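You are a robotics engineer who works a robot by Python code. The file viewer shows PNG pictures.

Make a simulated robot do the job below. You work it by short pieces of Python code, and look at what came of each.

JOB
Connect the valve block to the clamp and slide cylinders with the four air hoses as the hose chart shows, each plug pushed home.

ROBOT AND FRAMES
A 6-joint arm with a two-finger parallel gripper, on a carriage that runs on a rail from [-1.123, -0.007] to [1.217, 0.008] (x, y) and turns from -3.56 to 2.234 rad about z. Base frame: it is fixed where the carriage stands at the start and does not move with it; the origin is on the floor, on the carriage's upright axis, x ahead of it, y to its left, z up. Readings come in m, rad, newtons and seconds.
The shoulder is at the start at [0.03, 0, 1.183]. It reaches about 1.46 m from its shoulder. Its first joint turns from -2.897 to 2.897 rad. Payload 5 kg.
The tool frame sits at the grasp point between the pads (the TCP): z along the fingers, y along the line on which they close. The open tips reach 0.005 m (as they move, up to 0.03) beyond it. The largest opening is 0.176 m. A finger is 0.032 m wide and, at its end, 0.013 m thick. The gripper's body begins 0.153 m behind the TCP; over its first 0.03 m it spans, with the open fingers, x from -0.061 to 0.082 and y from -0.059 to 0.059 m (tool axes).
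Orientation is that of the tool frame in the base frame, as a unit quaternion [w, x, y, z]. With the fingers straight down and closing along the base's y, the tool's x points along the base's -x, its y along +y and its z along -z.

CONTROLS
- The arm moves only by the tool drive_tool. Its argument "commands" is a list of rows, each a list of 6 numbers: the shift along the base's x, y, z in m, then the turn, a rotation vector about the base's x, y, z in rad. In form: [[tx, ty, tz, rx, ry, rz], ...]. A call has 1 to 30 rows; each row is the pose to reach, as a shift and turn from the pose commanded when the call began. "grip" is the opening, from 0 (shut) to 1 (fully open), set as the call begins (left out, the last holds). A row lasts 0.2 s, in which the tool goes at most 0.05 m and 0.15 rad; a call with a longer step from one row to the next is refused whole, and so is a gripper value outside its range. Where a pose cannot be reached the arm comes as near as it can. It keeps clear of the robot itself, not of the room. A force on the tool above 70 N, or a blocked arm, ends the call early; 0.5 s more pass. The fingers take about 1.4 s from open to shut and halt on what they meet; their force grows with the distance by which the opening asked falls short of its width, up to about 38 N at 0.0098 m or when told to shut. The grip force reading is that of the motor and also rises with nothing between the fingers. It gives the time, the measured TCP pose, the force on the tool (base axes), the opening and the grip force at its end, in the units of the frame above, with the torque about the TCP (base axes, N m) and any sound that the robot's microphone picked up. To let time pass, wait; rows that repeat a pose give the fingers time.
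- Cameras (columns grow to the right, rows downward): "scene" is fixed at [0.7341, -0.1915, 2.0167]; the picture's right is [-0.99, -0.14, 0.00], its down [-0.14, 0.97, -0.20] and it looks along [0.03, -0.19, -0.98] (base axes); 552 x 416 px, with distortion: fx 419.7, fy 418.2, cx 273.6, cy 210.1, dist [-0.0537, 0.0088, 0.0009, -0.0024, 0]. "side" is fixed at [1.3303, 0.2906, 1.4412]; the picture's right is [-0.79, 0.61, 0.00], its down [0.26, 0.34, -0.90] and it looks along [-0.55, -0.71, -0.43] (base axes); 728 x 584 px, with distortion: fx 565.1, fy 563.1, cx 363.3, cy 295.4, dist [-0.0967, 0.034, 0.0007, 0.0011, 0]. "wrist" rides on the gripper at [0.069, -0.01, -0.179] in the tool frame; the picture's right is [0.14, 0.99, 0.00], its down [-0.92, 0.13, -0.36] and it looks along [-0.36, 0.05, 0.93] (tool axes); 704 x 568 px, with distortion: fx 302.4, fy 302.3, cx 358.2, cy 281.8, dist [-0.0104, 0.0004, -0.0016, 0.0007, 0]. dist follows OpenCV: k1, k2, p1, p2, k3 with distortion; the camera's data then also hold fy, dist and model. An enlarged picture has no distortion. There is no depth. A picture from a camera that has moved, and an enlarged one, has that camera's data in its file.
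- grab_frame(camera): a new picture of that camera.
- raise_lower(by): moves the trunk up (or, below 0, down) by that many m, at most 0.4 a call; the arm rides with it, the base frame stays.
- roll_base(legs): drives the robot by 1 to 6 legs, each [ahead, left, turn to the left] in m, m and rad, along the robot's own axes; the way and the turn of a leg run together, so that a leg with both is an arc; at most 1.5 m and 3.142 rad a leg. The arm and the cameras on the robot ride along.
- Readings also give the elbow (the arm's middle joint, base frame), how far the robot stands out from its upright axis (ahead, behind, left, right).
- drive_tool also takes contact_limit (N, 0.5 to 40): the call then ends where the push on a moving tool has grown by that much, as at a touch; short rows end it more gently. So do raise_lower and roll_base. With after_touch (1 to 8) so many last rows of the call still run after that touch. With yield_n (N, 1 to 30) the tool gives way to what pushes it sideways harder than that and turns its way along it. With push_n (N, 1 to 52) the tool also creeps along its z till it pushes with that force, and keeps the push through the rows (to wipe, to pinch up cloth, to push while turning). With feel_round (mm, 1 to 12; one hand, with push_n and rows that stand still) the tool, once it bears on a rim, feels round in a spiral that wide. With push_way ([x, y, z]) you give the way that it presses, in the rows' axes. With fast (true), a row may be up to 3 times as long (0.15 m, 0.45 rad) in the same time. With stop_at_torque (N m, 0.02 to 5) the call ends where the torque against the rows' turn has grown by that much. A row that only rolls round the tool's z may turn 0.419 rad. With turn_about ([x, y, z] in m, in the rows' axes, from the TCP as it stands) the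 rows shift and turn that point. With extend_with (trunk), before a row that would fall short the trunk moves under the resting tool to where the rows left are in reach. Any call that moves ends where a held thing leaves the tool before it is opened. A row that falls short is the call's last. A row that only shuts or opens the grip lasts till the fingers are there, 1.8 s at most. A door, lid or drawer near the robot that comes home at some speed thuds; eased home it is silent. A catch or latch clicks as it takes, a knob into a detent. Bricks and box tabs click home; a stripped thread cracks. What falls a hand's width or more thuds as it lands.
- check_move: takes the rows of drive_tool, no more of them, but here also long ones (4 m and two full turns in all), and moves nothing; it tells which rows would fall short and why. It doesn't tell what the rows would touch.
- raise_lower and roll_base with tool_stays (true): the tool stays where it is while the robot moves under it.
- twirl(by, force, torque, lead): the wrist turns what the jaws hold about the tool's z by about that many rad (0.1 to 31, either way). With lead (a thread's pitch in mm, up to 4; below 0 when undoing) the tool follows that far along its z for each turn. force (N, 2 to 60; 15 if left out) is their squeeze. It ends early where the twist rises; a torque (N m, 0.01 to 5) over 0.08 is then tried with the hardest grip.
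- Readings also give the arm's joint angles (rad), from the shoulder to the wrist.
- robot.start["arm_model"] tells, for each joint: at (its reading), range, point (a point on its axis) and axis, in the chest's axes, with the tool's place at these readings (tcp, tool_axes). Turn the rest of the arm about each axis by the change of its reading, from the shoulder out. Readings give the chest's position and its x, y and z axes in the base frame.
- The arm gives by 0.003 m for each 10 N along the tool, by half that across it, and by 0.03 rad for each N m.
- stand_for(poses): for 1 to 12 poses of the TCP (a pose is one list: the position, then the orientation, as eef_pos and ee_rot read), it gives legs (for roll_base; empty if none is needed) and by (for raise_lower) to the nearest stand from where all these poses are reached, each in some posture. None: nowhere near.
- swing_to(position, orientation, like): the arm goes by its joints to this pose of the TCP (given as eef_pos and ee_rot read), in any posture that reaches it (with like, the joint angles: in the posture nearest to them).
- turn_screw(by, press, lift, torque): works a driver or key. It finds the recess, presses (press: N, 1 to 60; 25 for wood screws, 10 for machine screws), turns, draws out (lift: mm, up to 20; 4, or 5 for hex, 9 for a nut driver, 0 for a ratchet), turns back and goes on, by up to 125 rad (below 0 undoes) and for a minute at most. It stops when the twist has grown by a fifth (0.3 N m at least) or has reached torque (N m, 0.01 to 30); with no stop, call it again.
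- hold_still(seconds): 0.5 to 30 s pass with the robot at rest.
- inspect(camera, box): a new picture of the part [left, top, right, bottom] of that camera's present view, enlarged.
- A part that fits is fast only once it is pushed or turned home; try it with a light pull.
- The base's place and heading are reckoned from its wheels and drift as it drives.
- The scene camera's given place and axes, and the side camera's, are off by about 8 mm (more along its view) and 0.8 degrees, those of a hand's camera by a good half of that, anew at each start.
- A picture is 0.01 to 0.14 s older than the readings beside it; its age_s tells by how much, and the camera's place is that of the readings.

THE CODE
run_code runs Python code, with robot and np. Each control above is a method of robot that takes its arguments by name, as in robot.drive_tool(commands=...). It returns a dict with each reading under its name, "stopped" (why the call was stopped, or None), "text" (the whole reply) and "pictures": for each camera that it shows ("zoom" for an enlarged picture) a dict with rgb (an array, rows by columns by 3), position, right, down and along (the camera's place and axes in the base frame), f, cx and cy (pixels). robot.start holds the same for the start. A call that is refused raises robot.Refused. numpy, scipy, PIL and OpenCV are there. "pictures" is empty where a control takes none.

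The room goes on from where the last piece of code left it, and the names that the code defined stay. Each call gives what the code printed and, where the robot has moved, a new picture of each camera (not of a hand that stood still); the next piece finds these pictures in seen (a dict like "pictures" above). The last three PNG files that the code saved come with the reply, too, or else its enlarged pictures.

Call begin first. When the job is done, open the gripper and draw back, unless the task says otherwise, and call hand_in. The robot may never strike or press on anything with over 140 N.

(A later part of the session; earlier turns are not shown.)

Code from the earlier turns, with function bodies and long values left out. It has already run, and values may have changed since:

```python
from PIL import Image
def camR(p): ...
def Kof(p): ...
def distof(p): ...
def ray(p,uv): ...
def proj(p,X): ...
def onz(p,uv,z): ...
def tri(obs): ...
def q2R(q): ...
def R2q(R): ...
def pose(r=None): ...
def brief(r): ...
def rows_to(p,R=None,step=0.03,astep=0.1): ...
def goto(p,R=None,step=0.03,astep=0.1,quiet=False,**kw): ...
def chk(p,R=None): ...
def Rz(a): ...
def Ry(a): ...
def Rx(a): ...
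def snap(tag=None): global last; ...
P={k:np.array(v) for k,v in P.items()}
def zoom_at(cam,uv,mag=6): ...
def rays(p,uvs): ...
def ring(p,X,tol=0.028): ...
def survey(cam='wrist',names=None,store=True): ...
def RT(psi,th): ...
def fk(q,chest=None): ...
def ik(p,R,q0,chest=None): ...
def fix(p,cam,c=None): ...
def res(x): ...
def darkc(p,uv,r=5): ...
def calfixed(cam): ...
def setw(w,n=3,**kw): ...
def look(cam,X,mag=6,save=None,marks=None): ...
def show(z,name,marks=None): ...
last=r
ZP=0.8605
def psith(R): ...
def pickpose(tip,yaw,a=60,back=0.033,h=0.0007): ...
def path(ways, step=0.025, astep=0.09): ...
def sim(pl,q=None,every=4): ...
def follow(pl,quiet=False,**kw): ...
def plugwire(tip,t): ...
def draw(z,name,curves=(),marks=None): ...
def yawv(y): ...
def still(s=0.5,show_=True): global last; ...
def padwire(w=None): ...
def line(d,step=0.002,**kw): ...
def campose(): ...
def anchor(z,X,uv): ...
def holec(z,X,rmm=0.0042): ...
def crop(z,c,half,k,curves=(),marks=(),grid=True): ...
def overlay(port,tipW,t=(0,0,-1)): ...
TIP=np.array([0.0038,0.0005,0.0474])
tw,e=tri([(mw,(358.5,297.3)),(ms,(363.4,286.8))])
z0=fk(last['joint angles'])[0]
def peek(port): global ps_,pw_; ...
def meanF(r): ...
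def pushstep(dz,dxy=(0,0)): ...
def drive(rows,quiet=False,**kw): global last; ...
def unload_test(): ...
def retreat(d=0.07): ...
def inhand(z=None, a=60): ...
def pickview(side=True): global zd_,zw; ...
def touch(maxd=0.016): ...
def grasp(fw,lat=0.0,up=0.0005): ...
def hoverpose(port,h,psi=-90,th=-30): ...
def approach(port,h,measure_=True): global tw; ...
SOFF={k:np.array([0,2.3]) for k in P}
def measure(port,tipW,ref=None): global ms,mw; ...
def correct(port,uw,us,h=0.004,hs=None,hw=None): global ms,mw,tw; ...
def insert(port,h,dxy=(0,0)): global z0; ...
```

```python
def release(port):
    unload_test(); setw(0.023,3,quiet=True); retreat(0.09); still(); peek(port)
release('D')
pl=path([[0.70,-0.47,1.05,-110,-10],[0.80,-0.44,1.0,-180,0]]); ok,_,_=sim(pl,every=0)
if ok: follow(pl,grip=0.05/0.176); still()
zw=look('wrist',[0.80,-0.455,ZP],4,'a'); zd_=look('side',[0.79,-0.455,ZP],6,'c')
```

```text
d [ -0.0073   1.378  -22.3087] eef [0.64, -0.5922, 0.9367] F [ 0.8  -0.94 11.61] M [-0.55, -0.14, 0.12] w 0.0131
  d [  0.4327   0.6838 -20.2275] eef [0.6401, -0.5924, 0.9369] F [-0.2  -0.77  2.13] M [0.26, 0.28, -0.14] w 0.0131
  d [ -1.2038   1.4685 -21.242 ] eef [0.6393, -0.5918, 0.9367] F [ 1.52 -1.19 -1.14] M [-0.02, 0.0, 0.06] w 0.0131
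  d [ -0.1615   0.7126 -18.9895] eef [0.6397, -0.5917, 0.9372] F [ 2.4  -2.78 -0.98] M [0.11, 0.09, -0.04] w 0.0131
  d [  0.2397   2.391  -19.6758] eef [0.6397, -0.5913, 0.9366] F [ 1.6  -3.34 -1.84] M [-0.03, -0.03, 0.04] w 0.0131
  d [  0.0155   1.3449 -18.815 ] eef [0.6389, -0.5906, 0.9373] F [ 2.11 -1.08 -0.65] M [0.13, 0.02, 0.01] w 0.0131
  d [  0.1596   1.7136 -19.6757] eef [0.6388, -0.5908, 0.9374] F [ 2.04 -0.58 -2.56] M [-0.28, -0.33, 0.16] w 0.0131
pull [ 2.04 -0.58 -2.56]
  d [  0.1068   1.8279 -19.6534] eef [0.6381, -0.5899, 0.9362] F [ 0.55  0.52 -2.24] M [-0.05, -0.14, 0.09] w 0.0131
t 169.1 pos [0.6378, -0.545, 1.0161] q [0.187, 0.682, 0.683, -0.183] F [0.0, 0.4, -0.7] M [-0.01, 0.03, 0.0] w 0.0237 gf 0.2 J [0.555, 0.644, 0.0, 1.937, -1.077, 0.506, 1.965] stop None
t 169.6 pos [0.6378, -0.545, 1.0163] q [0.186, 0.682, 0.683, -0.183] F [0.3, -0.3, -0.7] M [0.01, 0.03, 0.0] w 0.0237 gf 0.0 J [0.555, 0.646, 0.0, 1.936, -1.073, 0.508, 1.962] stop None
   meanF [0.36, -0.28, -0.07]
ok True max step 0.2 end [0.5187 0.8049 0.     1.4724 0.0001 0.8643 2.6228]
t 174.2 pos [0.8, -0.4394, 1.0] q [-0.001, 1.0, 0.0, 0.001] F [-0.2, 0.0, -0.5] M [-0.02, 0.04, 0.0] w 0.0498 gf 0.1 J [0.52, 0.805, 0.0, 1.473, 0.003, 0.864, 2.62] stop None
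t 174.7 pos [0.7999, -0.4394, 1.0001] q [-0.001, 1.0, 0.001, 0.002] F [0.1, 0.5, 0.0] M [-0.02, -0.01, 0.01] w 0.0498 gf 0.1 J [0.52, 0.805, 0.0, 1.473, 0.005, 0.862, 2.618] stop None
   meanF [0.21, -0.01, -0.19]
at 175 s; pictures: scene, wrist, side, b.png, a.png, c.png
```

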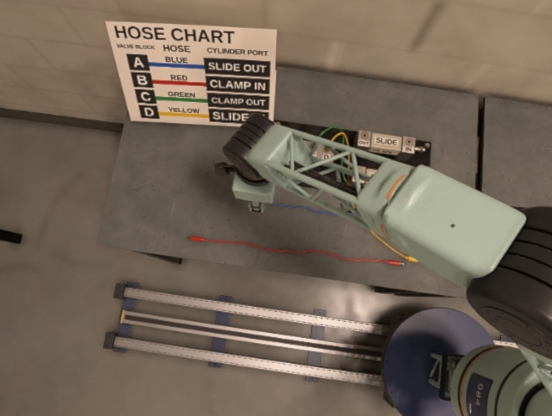

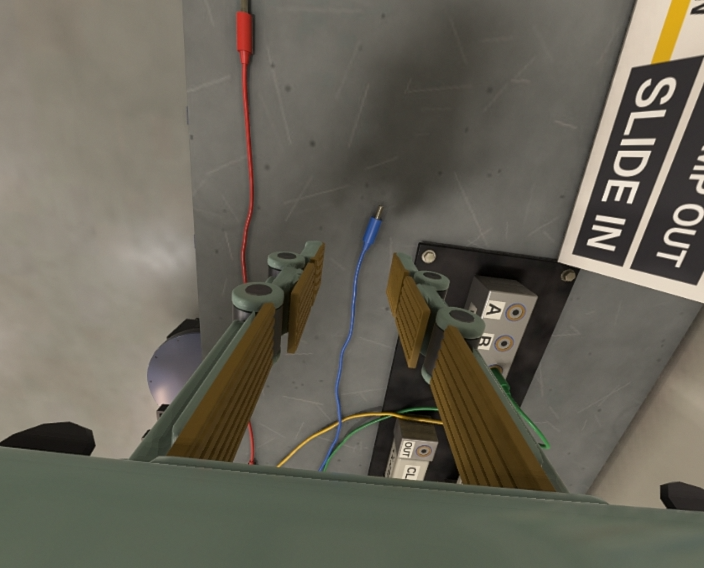

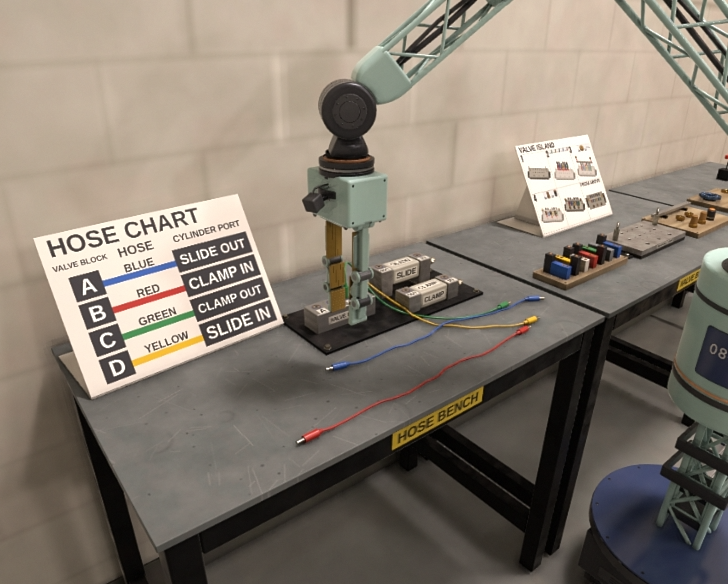

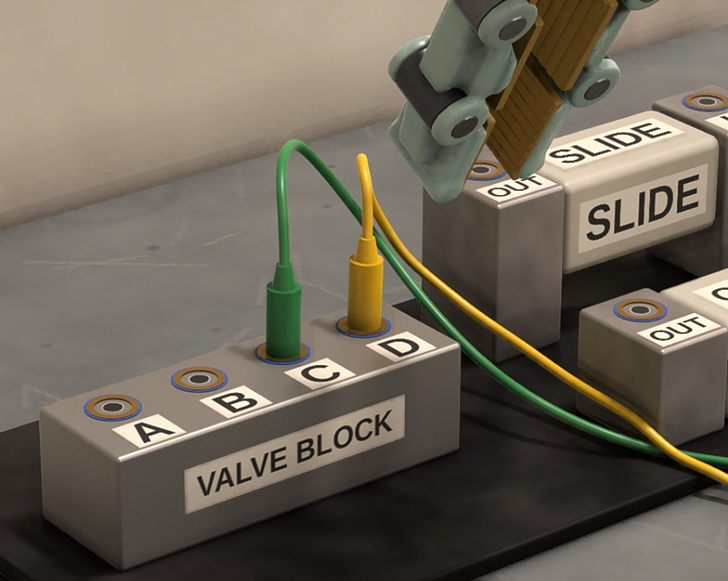

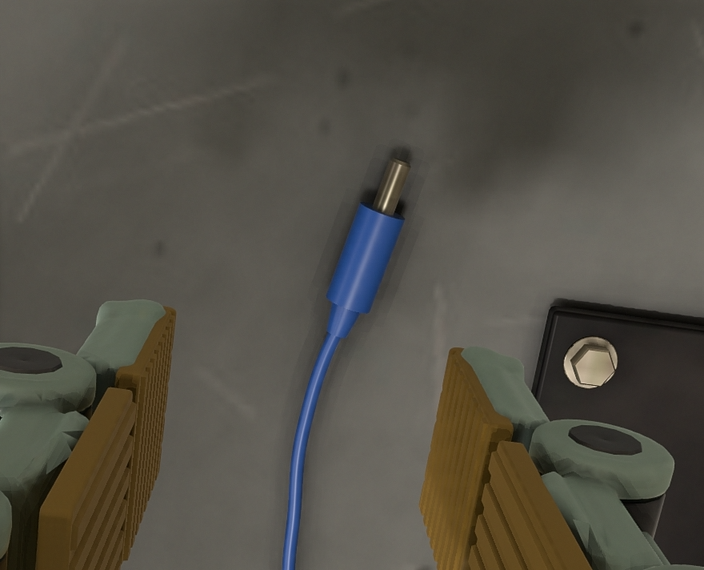

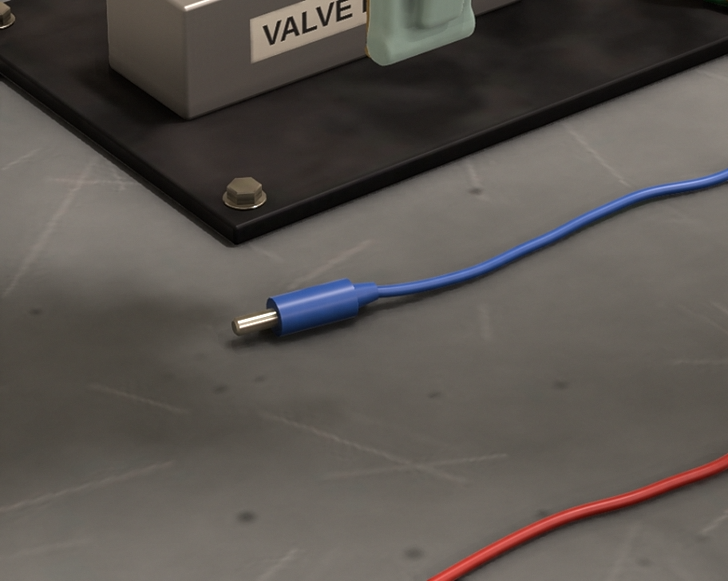

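```python
def plugpose(z,ut,un):
    t=onz(z,ut,ZP); n=onz(z,un,ZP); y=np.degrees(np.arctan2(*(t-n)[1::-1])); print('tip',t,'len',np.linalg.norm(t-n),'yaw',y); return t,y
tip,yaw=plugpose(zw,(400,161),(337,335)); print(tri([(zw,(400,161)),(zd_,(237,326))]))
pp,Rp,psi=pickpose(tip,yaw); pp=pp+[0.0,0.0005,0]
pl=path([[*(pp+[0,0,0.07]),psi,60],[*(pp+[0,0,0.010]),psi,60]],astep=0.06); ok,mx,_=sim(pl,every=0)
if ok and mx<0.6:
    follow(pl,grip=0.028/0.176); still(); pickview()
```

```text
tip [ 0.8341 -0.4619  0.8605] len 0.04961358299778091 yaw -10.73014841512881
(array([ 0.834 , -0.462 ,  0.8599]), [0.0, 0.0])
ok True max step 0.35 end [0.6985 0.9532 0.     2.1477 2.6184 1.0119 0.0234]
t 179.5 pos [0.7893, -0.453, 0.8905] q [0.045, 0.862, -0.083, 0.498] F [0.0, 0.2, -0.5] M [-0.03, -0.06, -0.01] w 0.0277 gf 0.1 J [0.7, 0.955, 0.0, 2.143, 2.613, 1.011, 0.03] stop None
t 180.0 pos [0.7892, -0.4529, 0.8902] q [0.045, 0.862, -0.083, 0.498] F [-0.5, -0.1, 0.4] M [0.01, 0.01, 0.02] w 0.0277 gf 0.2 J [0.7, 0.953, 0.0, 2.145, 2.613, 1.007, 0.031] stop None
   meanF [-0.16, 0.4, 0.0]
at 180 s; pictures: scene, wrist, side, a.png, b.png
```

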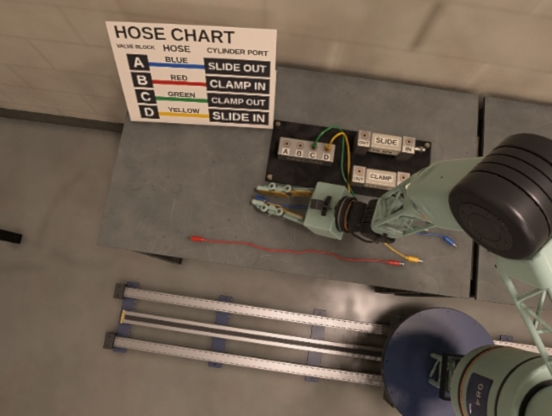

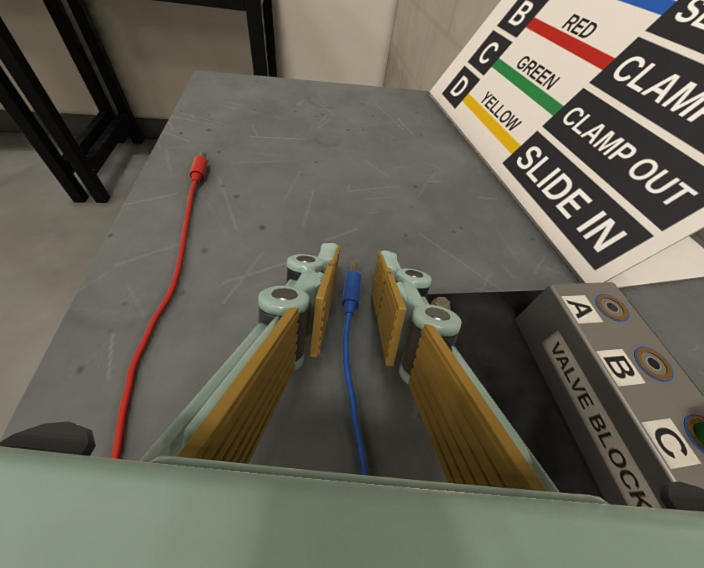

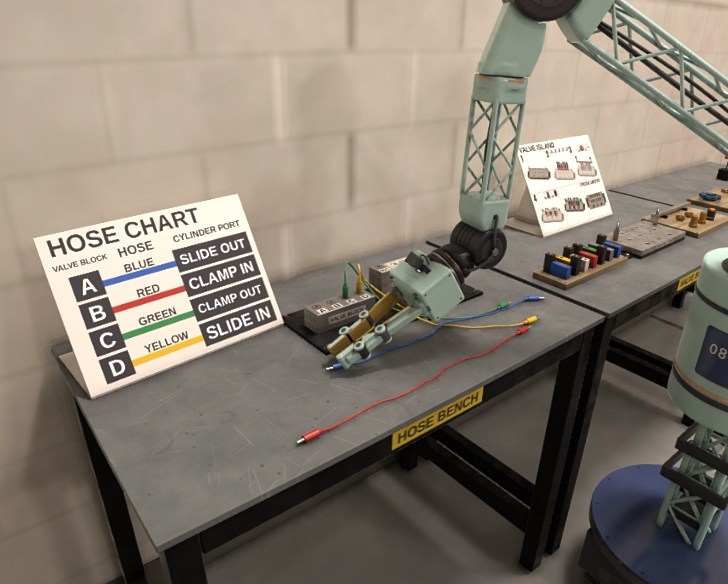

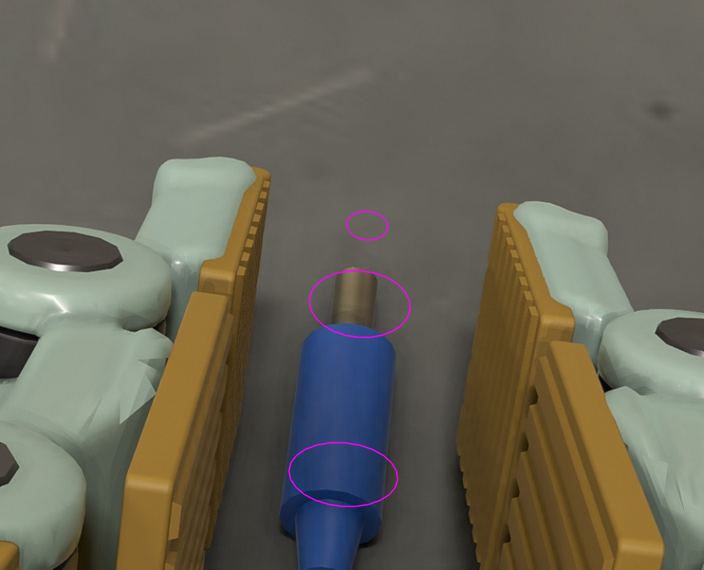

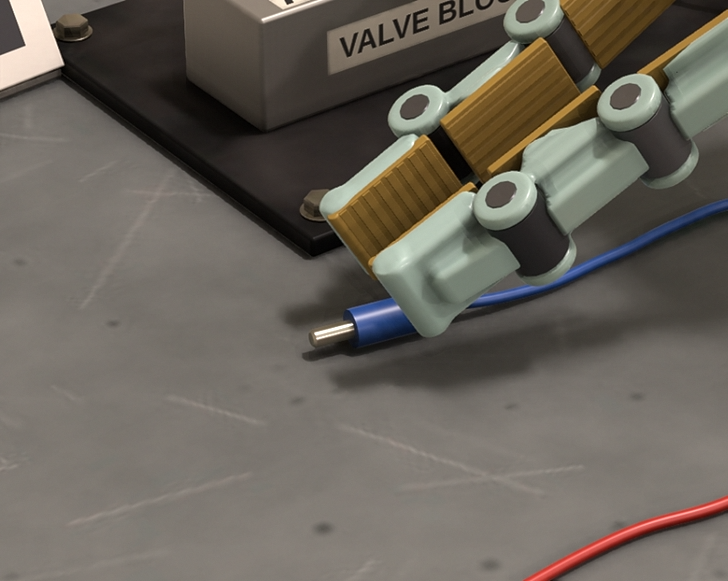

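```python
touch(0.018); pickview(False)
```

```text
>> ["stopped in row 15: the force on the tool changed by as much as was asked; the commanded pose now lies on the row's line, as far along as the tool got"]
touch True [0.7877, -0.4537, 0.8783] [-0.16 -0.1   0.76]
at 184 s; pictures: scene, wrist, side, a.png
```

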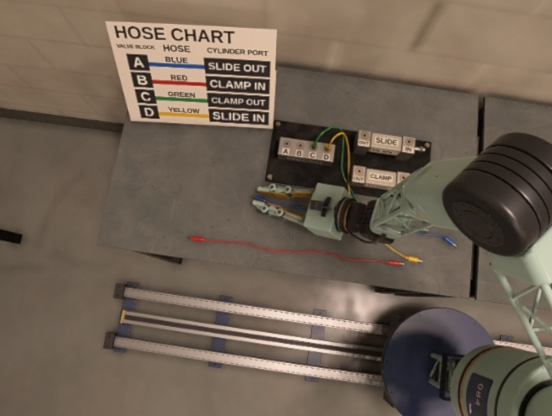

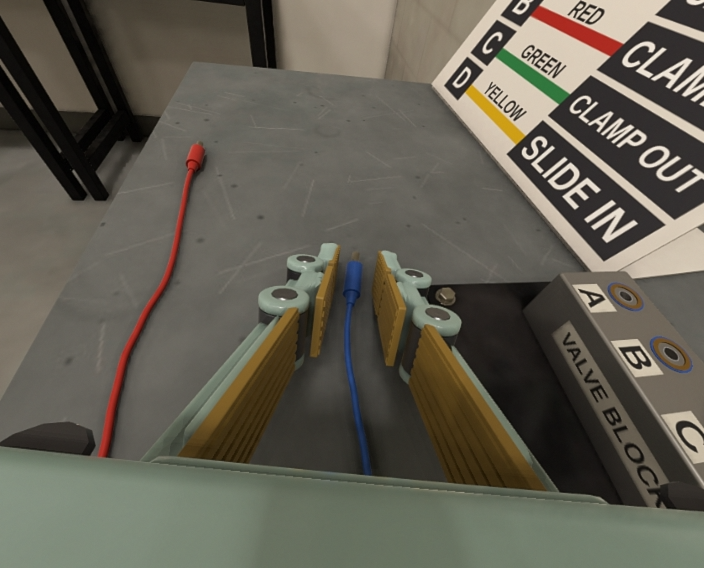

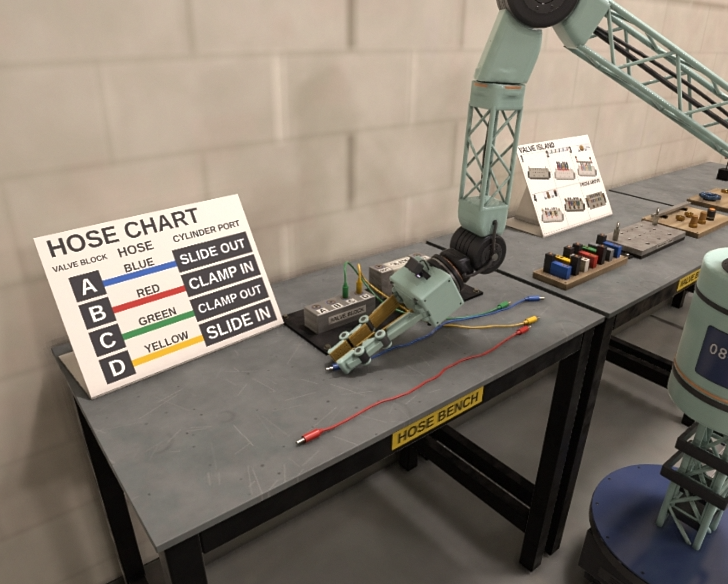

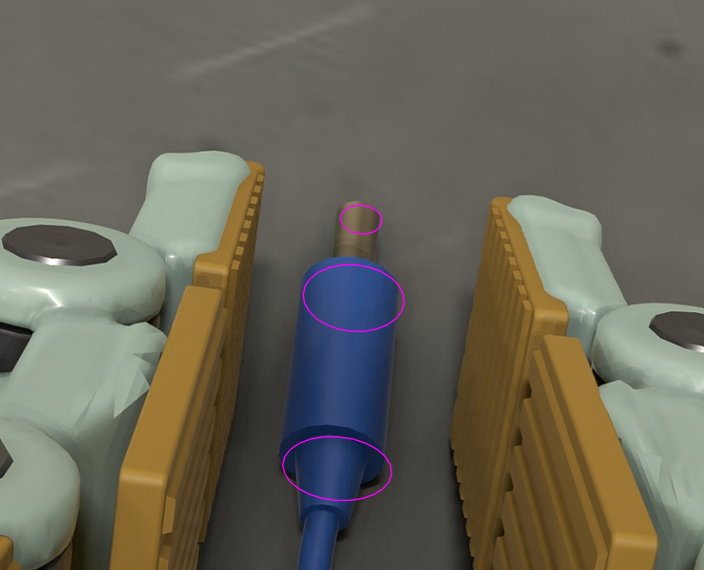

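```python
if grasp(-0.0002,-0.001):
    pickview(False); Image.open('a.png').save('c.png')
    ph=hoverpose('A',0.04)
    pl=path([[0.785,-0.445,0.97,psi,60],[0.78,-0.45,1.0,-175,45],[0.76,-0.48,1.02,-130,0],[ph[0],-0.54,1.01,-90,-30],[*ph,-90,-30]],astep=0.07); ok,_,_=sim(pl,every=0)
    if ok: follow(pl); still()
    c=P['A']+[-0.03,0,0.03]
    zw=look('wrist',c,2.5,'a'); zd_=look('side',c+[-0.05,0,0],3.5,'b')
```

```text
t 185.6 pos [0.7877, -0.4538, 0.8783] q [0.044, 0.863, -0.081, 0.497] F [0.4, 0.1, 1.0] M [0.03, 0.0, -0.03] w 0.013 gf 37.7 J [0.702, 0.972, 0.0, 2.14, 2.616, 1.019, 0.023] stop None
held True 0.013
ok True max step 0.18 end [ 0.5335  0.8025  0.      1.628  -0.8572  0.6057  1.7318]
t 196.7 pos [0.7504, -0.5928, 0.99] q [0.183, 0.683, 0.683, -0.182] F [-0.2, -0.2, 0.2] M [-0.02, 0.02, 0.0] w 0.013 gf 37.4 J [0.538, 0.799, 0.0, 1.632, -0.857, 0.6, 1.728] stop None
t 197.2 pos [0.75, -0.5931, 0.9896] q [0.183, 0.683, 0.683, -0.184] F [-0.1, 0.4, -0.7] M [0.01, 0.0, 0.01] w 0.013 gf 37.4 J [0.536, 0.799, 0.0, 1.634, -0.862, 0.6, 1.731] stop None
   meanF [0.06, -0.14, -0.11]
at 197 s; pictures: scene, wrist, side, c.png, a.png, b.png
```

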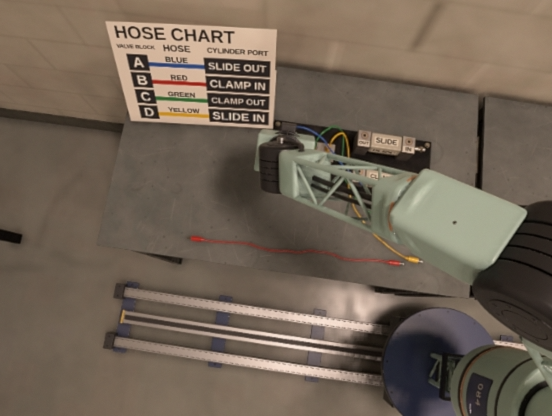

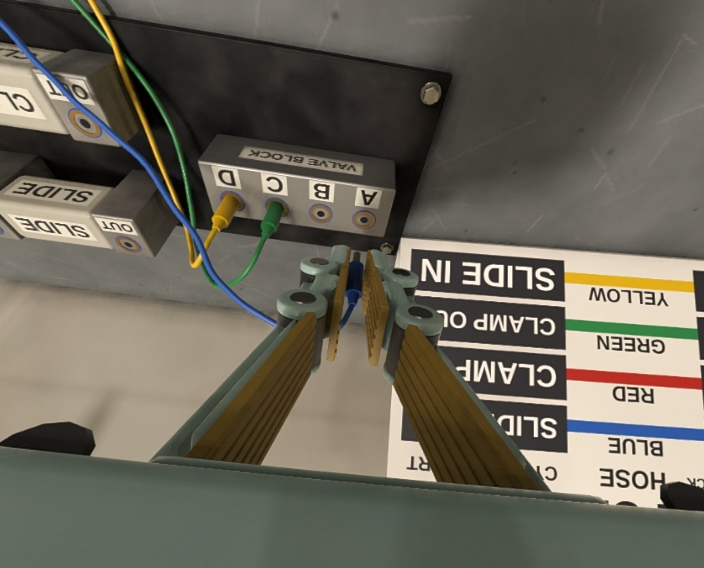

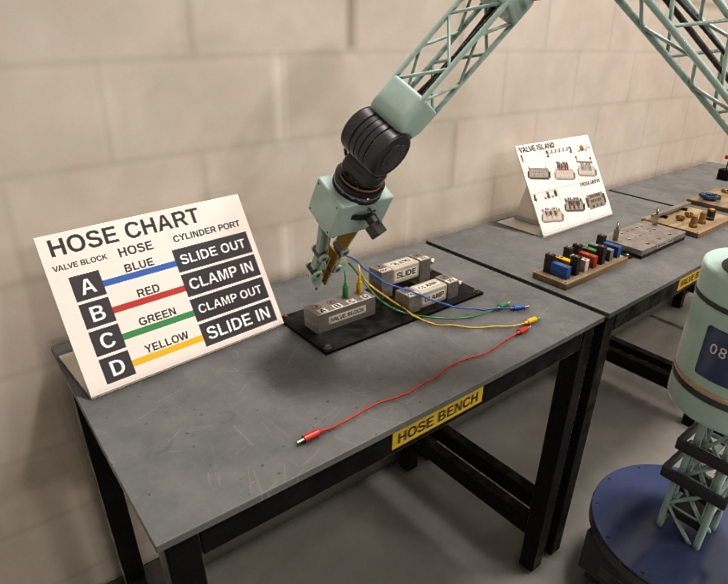

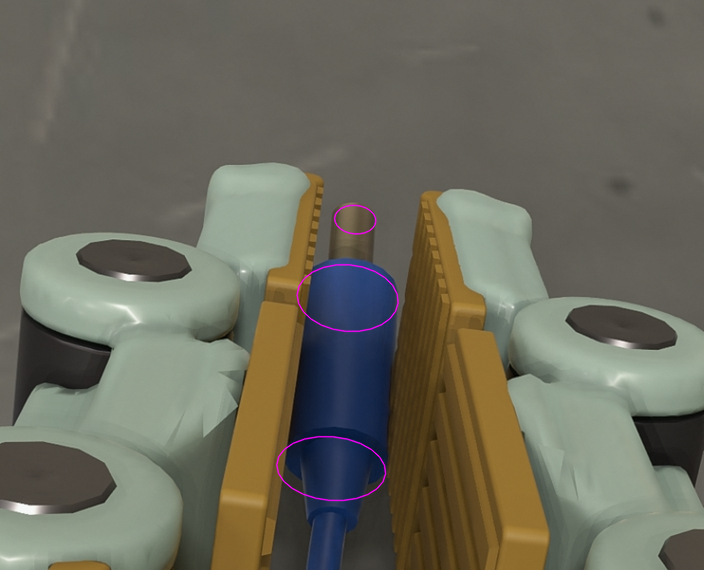

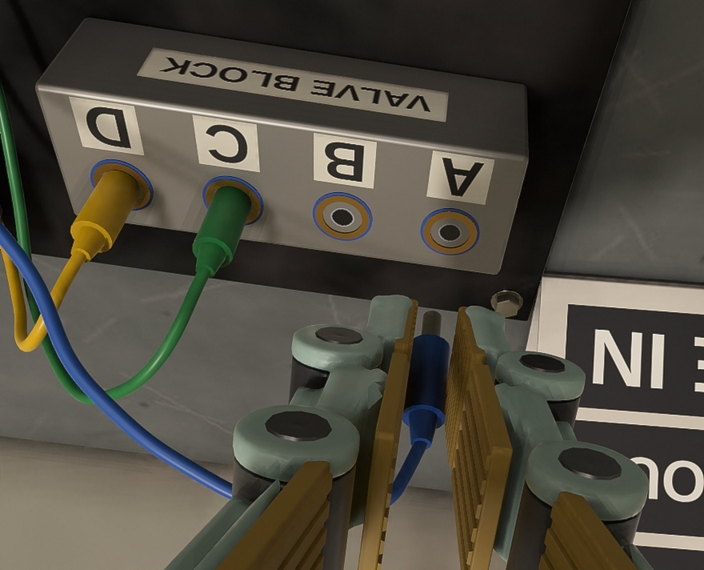

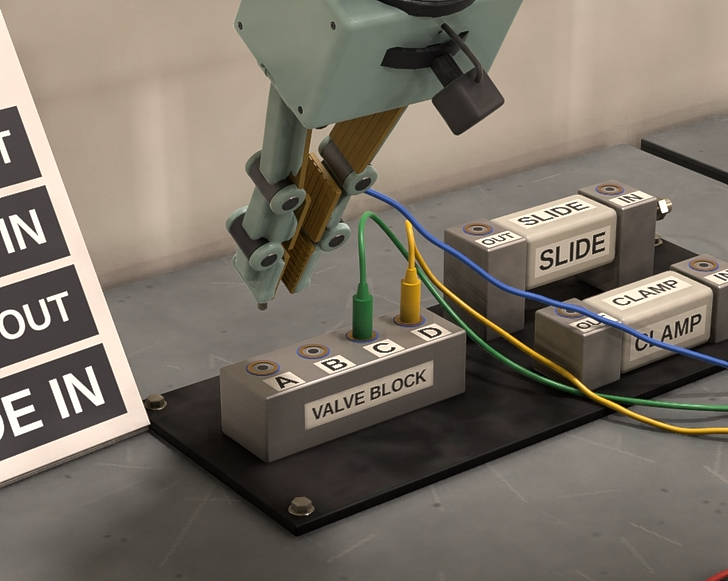

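```python
approach('A',0.011)
```

```text
t 199.3 pos [0.7539, -0.5907, 0.9628] q [0.183, 0.683, 0.683, -0.183] F [0.4, 0.0, 0.4] M [0.02, 0.05, -0.02] w 0.013 gf 37.2 J [0.531, 0.831, 0.0, 1.637, -0.899, 0.581, 1.784] stop None
   meanF [0.26, 0.07, 0.06]
hole px off [  8.0569 -11.3327]
[0.0011 0.001  0.0104]
at 199 s; pictures: scene, wrist, side, a.png, b.png
```

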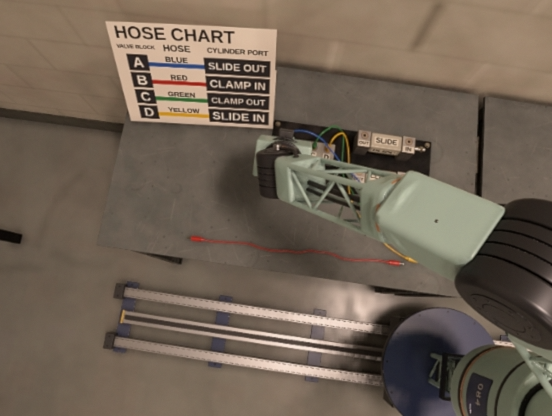

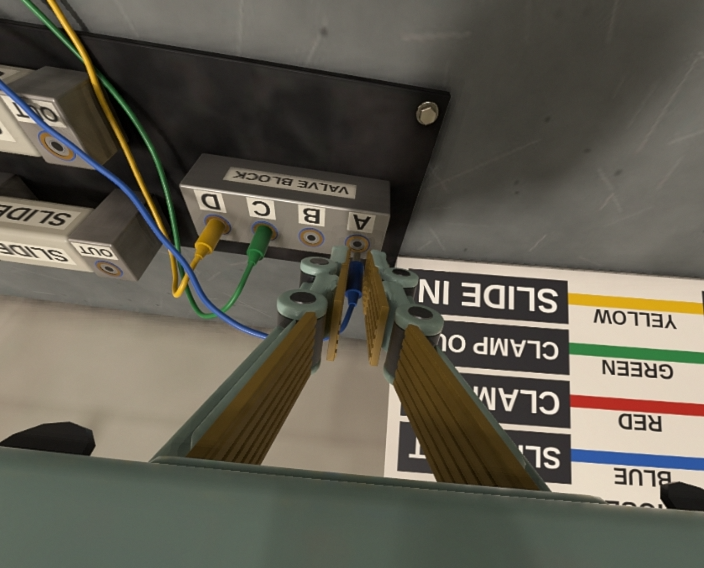

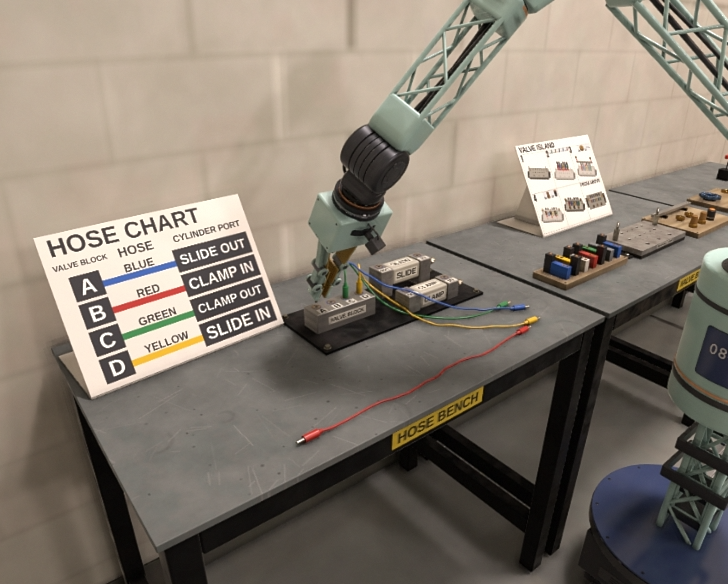

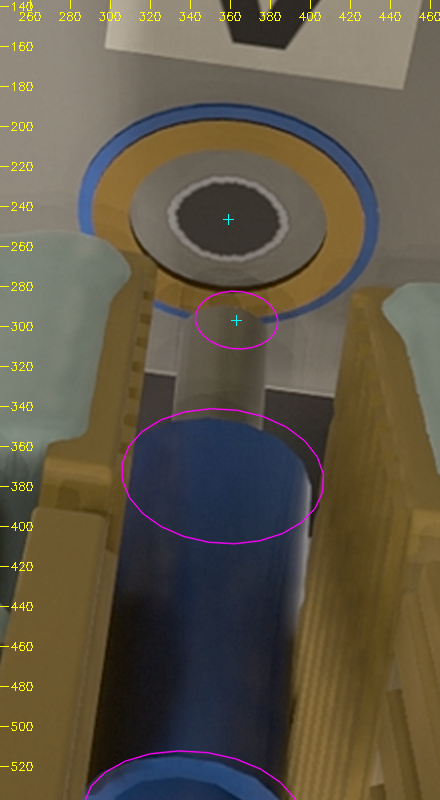

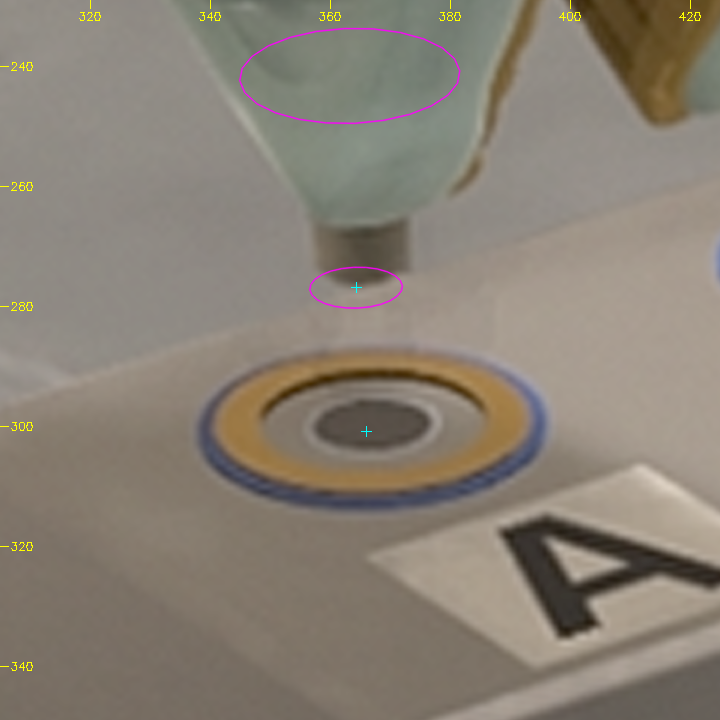

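```python
correct('A',(356,303.5),(365.4,273.3),0.0045,hs=(367,299.6))
```

```text
off [ 0.0003 -0.0001  0.0106] [0.0, 0.0]
hole px off [12.235  -5.2715]
at 201 s; pictures: scene, wrist, side, a.png, b.png
```

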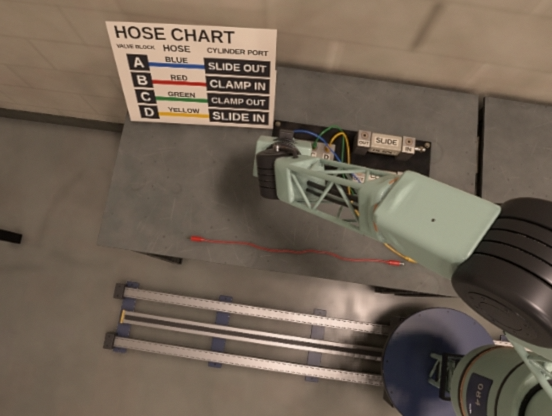

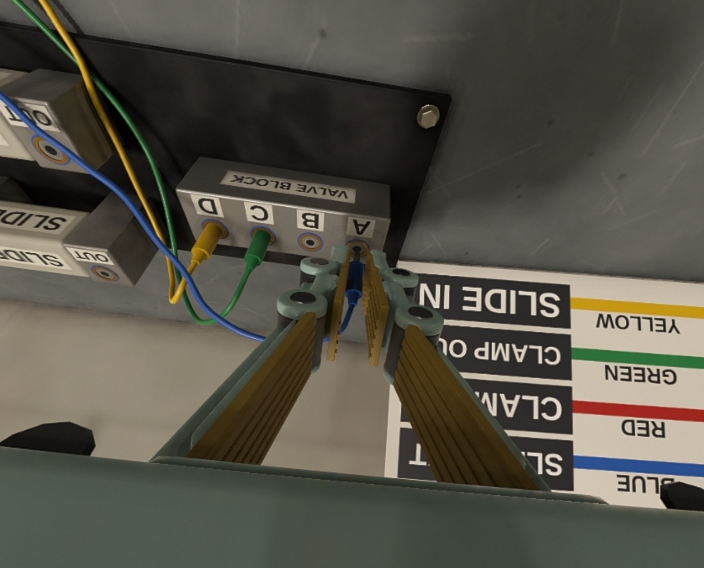

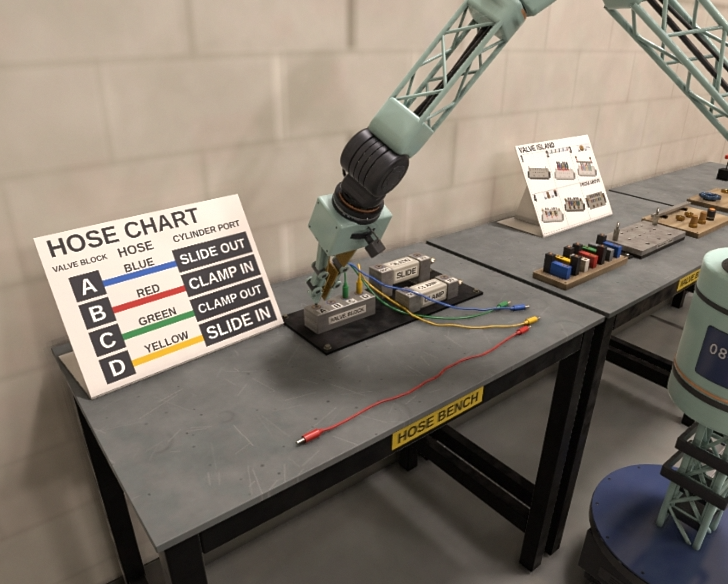

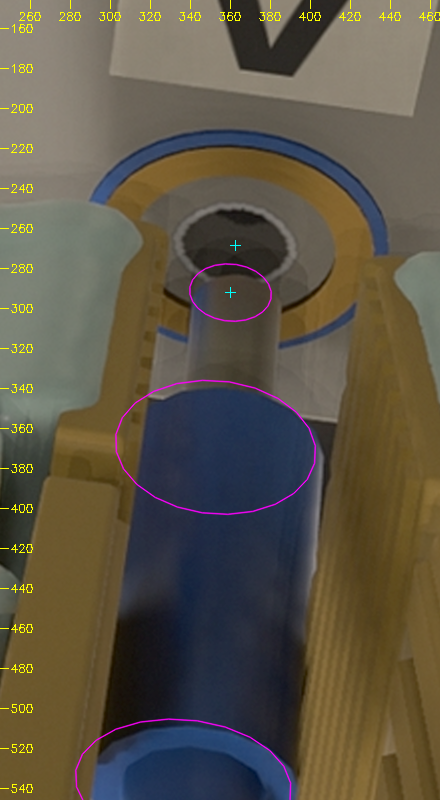

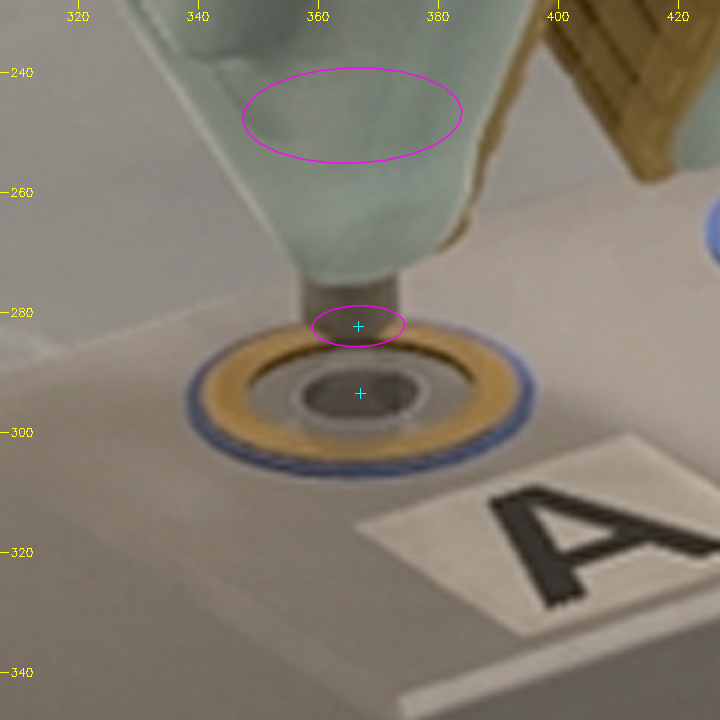

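```python
def finish(port,uw,us):
    tw,e=tri([(mw,uw),(ms,us)]); off=tw-P[port]; print('off',off,e)
    drive([[-off[0],-off[1],0,0,0,0]]*3,quiet=True)
    return insert(port,off[2])
def insert(port,h,dxy=(0,0)):
    global z0
    still(show_=False); z0=fk(last['joint angles'])[0]; e0=(last['eef_pos'][2]+campose()[0][2])/2
    r=line([dxy[0],dxy[1],-(h+0.005)],0.001,contact_limit=6,quiet=True); still(show_=False)
    dep=e0-(last['eef_pos'][2]+campose()[0][2])/2-h; print('first depth',round(dep*1000,1),meanF(last))
    if dep<0.002: print('not entered'); peek(port); return False
    snap='snap' in r['text']
    for i in range(18):
        F=pushstep(-0.002 if not snap else -0.0015); snap|='snap' in last['text']
        if (snap and F[2]>17) or F[2]>24 or np.linalg.norm(F[:2])>9: break
    dep=e0-(last['eef_pos'][2]+campose()[0][2])/2-h; print('snap',snap,'depth',round(dep*1000,1))
    peek(port); return snap
def pushstep(dz,dxy=(0,0)):
    r=drive([[dxy[0],dxy[1],dz,0,0,0]]*4,quiet=True)
    print('   z',r['eef_pos'][2],'F',meanF(r),'w',r['width']); return meanF(r)
okA=finish('A',(362,297),(365.2,281.8))
```

```text
off [ 0.0003 -0.0006  0.0046] [0.0001, 0.0001]
first depth 3.0 [ 0.01 -0.4   2.14]
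   z 0.9461 F [-0.41 -0.25  4.32] w 0.013
   z 0.945 F [-0.66 -0.27  2.77] w 0.013
   z 0.9423 F [-0.98 -0.13  5.17] w 0.013
   z 0.9434 F [-1.52 -0.08  7.62] w 0.013
   z 0.9426 F [-2.22  1.18 10.03] w 0.013
   z 0.9393 F [-2.1   1.35 10.26] w 0.013
  >> ['heard: snap']
   z 0.9373 F [-1.3  -0.09  9.54] w 0.013
   z 0.937 F [-1.82 -0.23 13.07] w 0.013
   z 0.937 F [-3.16  1.66 15.27] w 0.013
   z 0.9369 F [-3.82  1.52 19.36] w 0.013
snap True depth 14.7
at 214 s; pictures: scene, wrist, side, a.png, b.png
```

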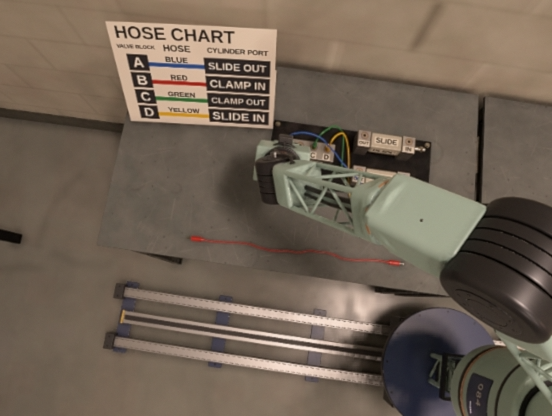

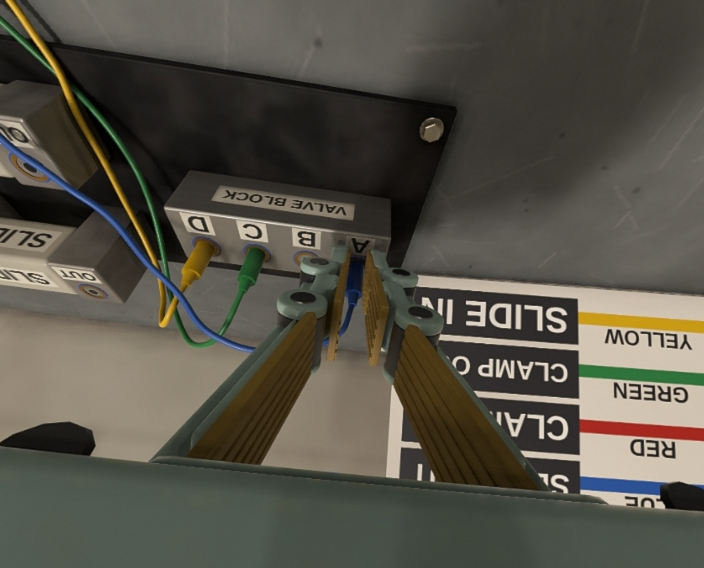

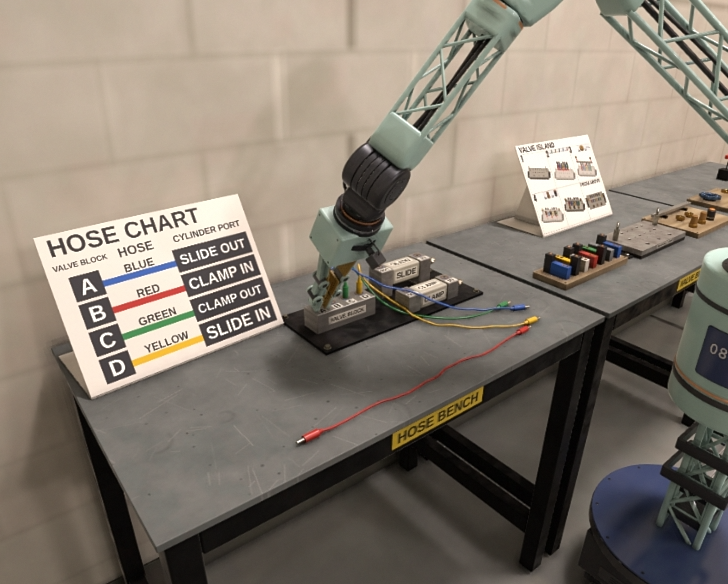

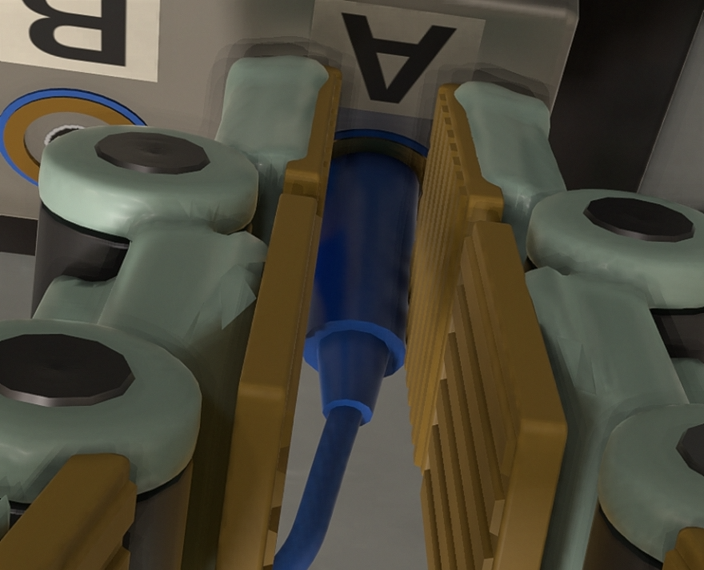

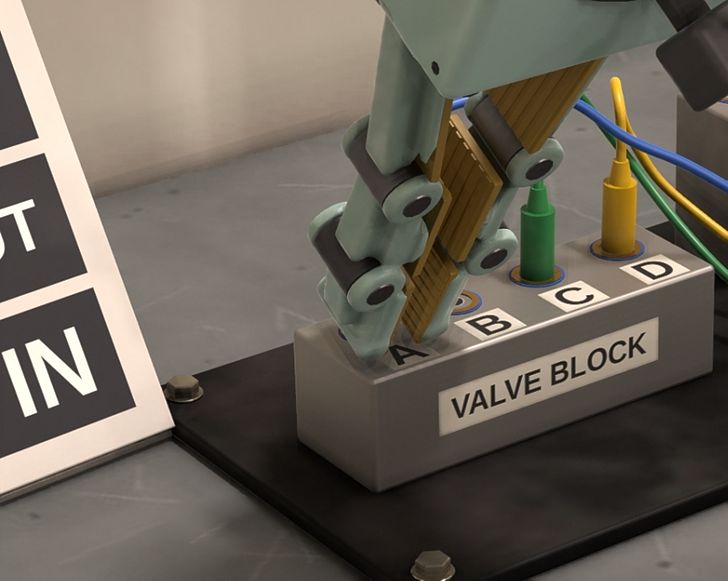

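```python
release('A'); Image.open('b.png').save('c.png')
pl=path([[0.72,-0.47,1.06,-90,-20],[0.55,-0.41,1.06,-50,0],[0.42,-0.41,1.03,0,0]]); ok,_,_=sim(pl,every=0)
if ok: follow(pl,grip=1.0); still()
zw=look('wrist',[0.38,-0.42,ZP],2,'a'); zd_=look('side',[0.40,-0.43,ZP],4.5,'b')
```

```text
z 0.937 F [-2.41  1.08 10.56] w 0.013
   z 0.9372 F [-2.48 -0.37  2.03] w 0.013
   z 0.9372 F [-2.96 -0.19 -0.47] w 0.013
   z 0.9373 F [-0.78  0.01 -2.74] w 0.013
pull [-0.78  0.01 -2.74]
   z 0.9373 F [-0.78  0.82 -0.67] w 0.013
t 223.3 pos [0.7527, -0.5454, 1.0166] q [0.184, 0.682, 0.684, -0.182] F [0.0, 0.3, 0.7] M [-0.02, -0.02, 0.02] w 0.0224 gf 0.1 J [0.483, 0.747, 0.0, 1.684, -0.852, 0.627, 1.77] stop None
t 223.8 pos [0.753, -0.5456, 1.0161] q [0.184, 0.682, 0.684, -0.183] F [0.2, -0.6, -0.2] M [0.0, -0.01, 0.01] w 0.0224 gf 0.0 J [0.483, 0.749, 0.0, 1.681, -0.848, 0.63, 1.765] stop None
   meanF [-0.13, 0.28, 0.09]
ok True max step 0.16 end [ 0.8107  0.4243  0.      2.2353  0.0002  0.4819 -0.8109]
t 228.8 pos [0.4217, -0.4117, 1.0281] q [-0.002, -0.002, 1.0, -0.001] F [0.3, 0.5, 1.2] M [-0.05, -0.02, 0.02] w 0.1755 gf 0.1 J [0.808, 0.429, 0.0, 2.232, -0.005, 0.482, -0.806] stop None
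t 229.3 pos [0.4217, -0.4117, 1.0279] q [-0.003, -0.001, 1.0, -0.001] F [-0.7, 0.4, 0.4] M [0.0, 0.02, -0.01] w 0.1755 gf 0.0 J [0.806, 0.429, 0.0, 2.231, -0.012, 0.483, -0.796] stop None
   meanF [-0.33, 0.41, -0.08]
at 229 s; pictures: scene, wrist, side, c.png, a.png, b.png
```

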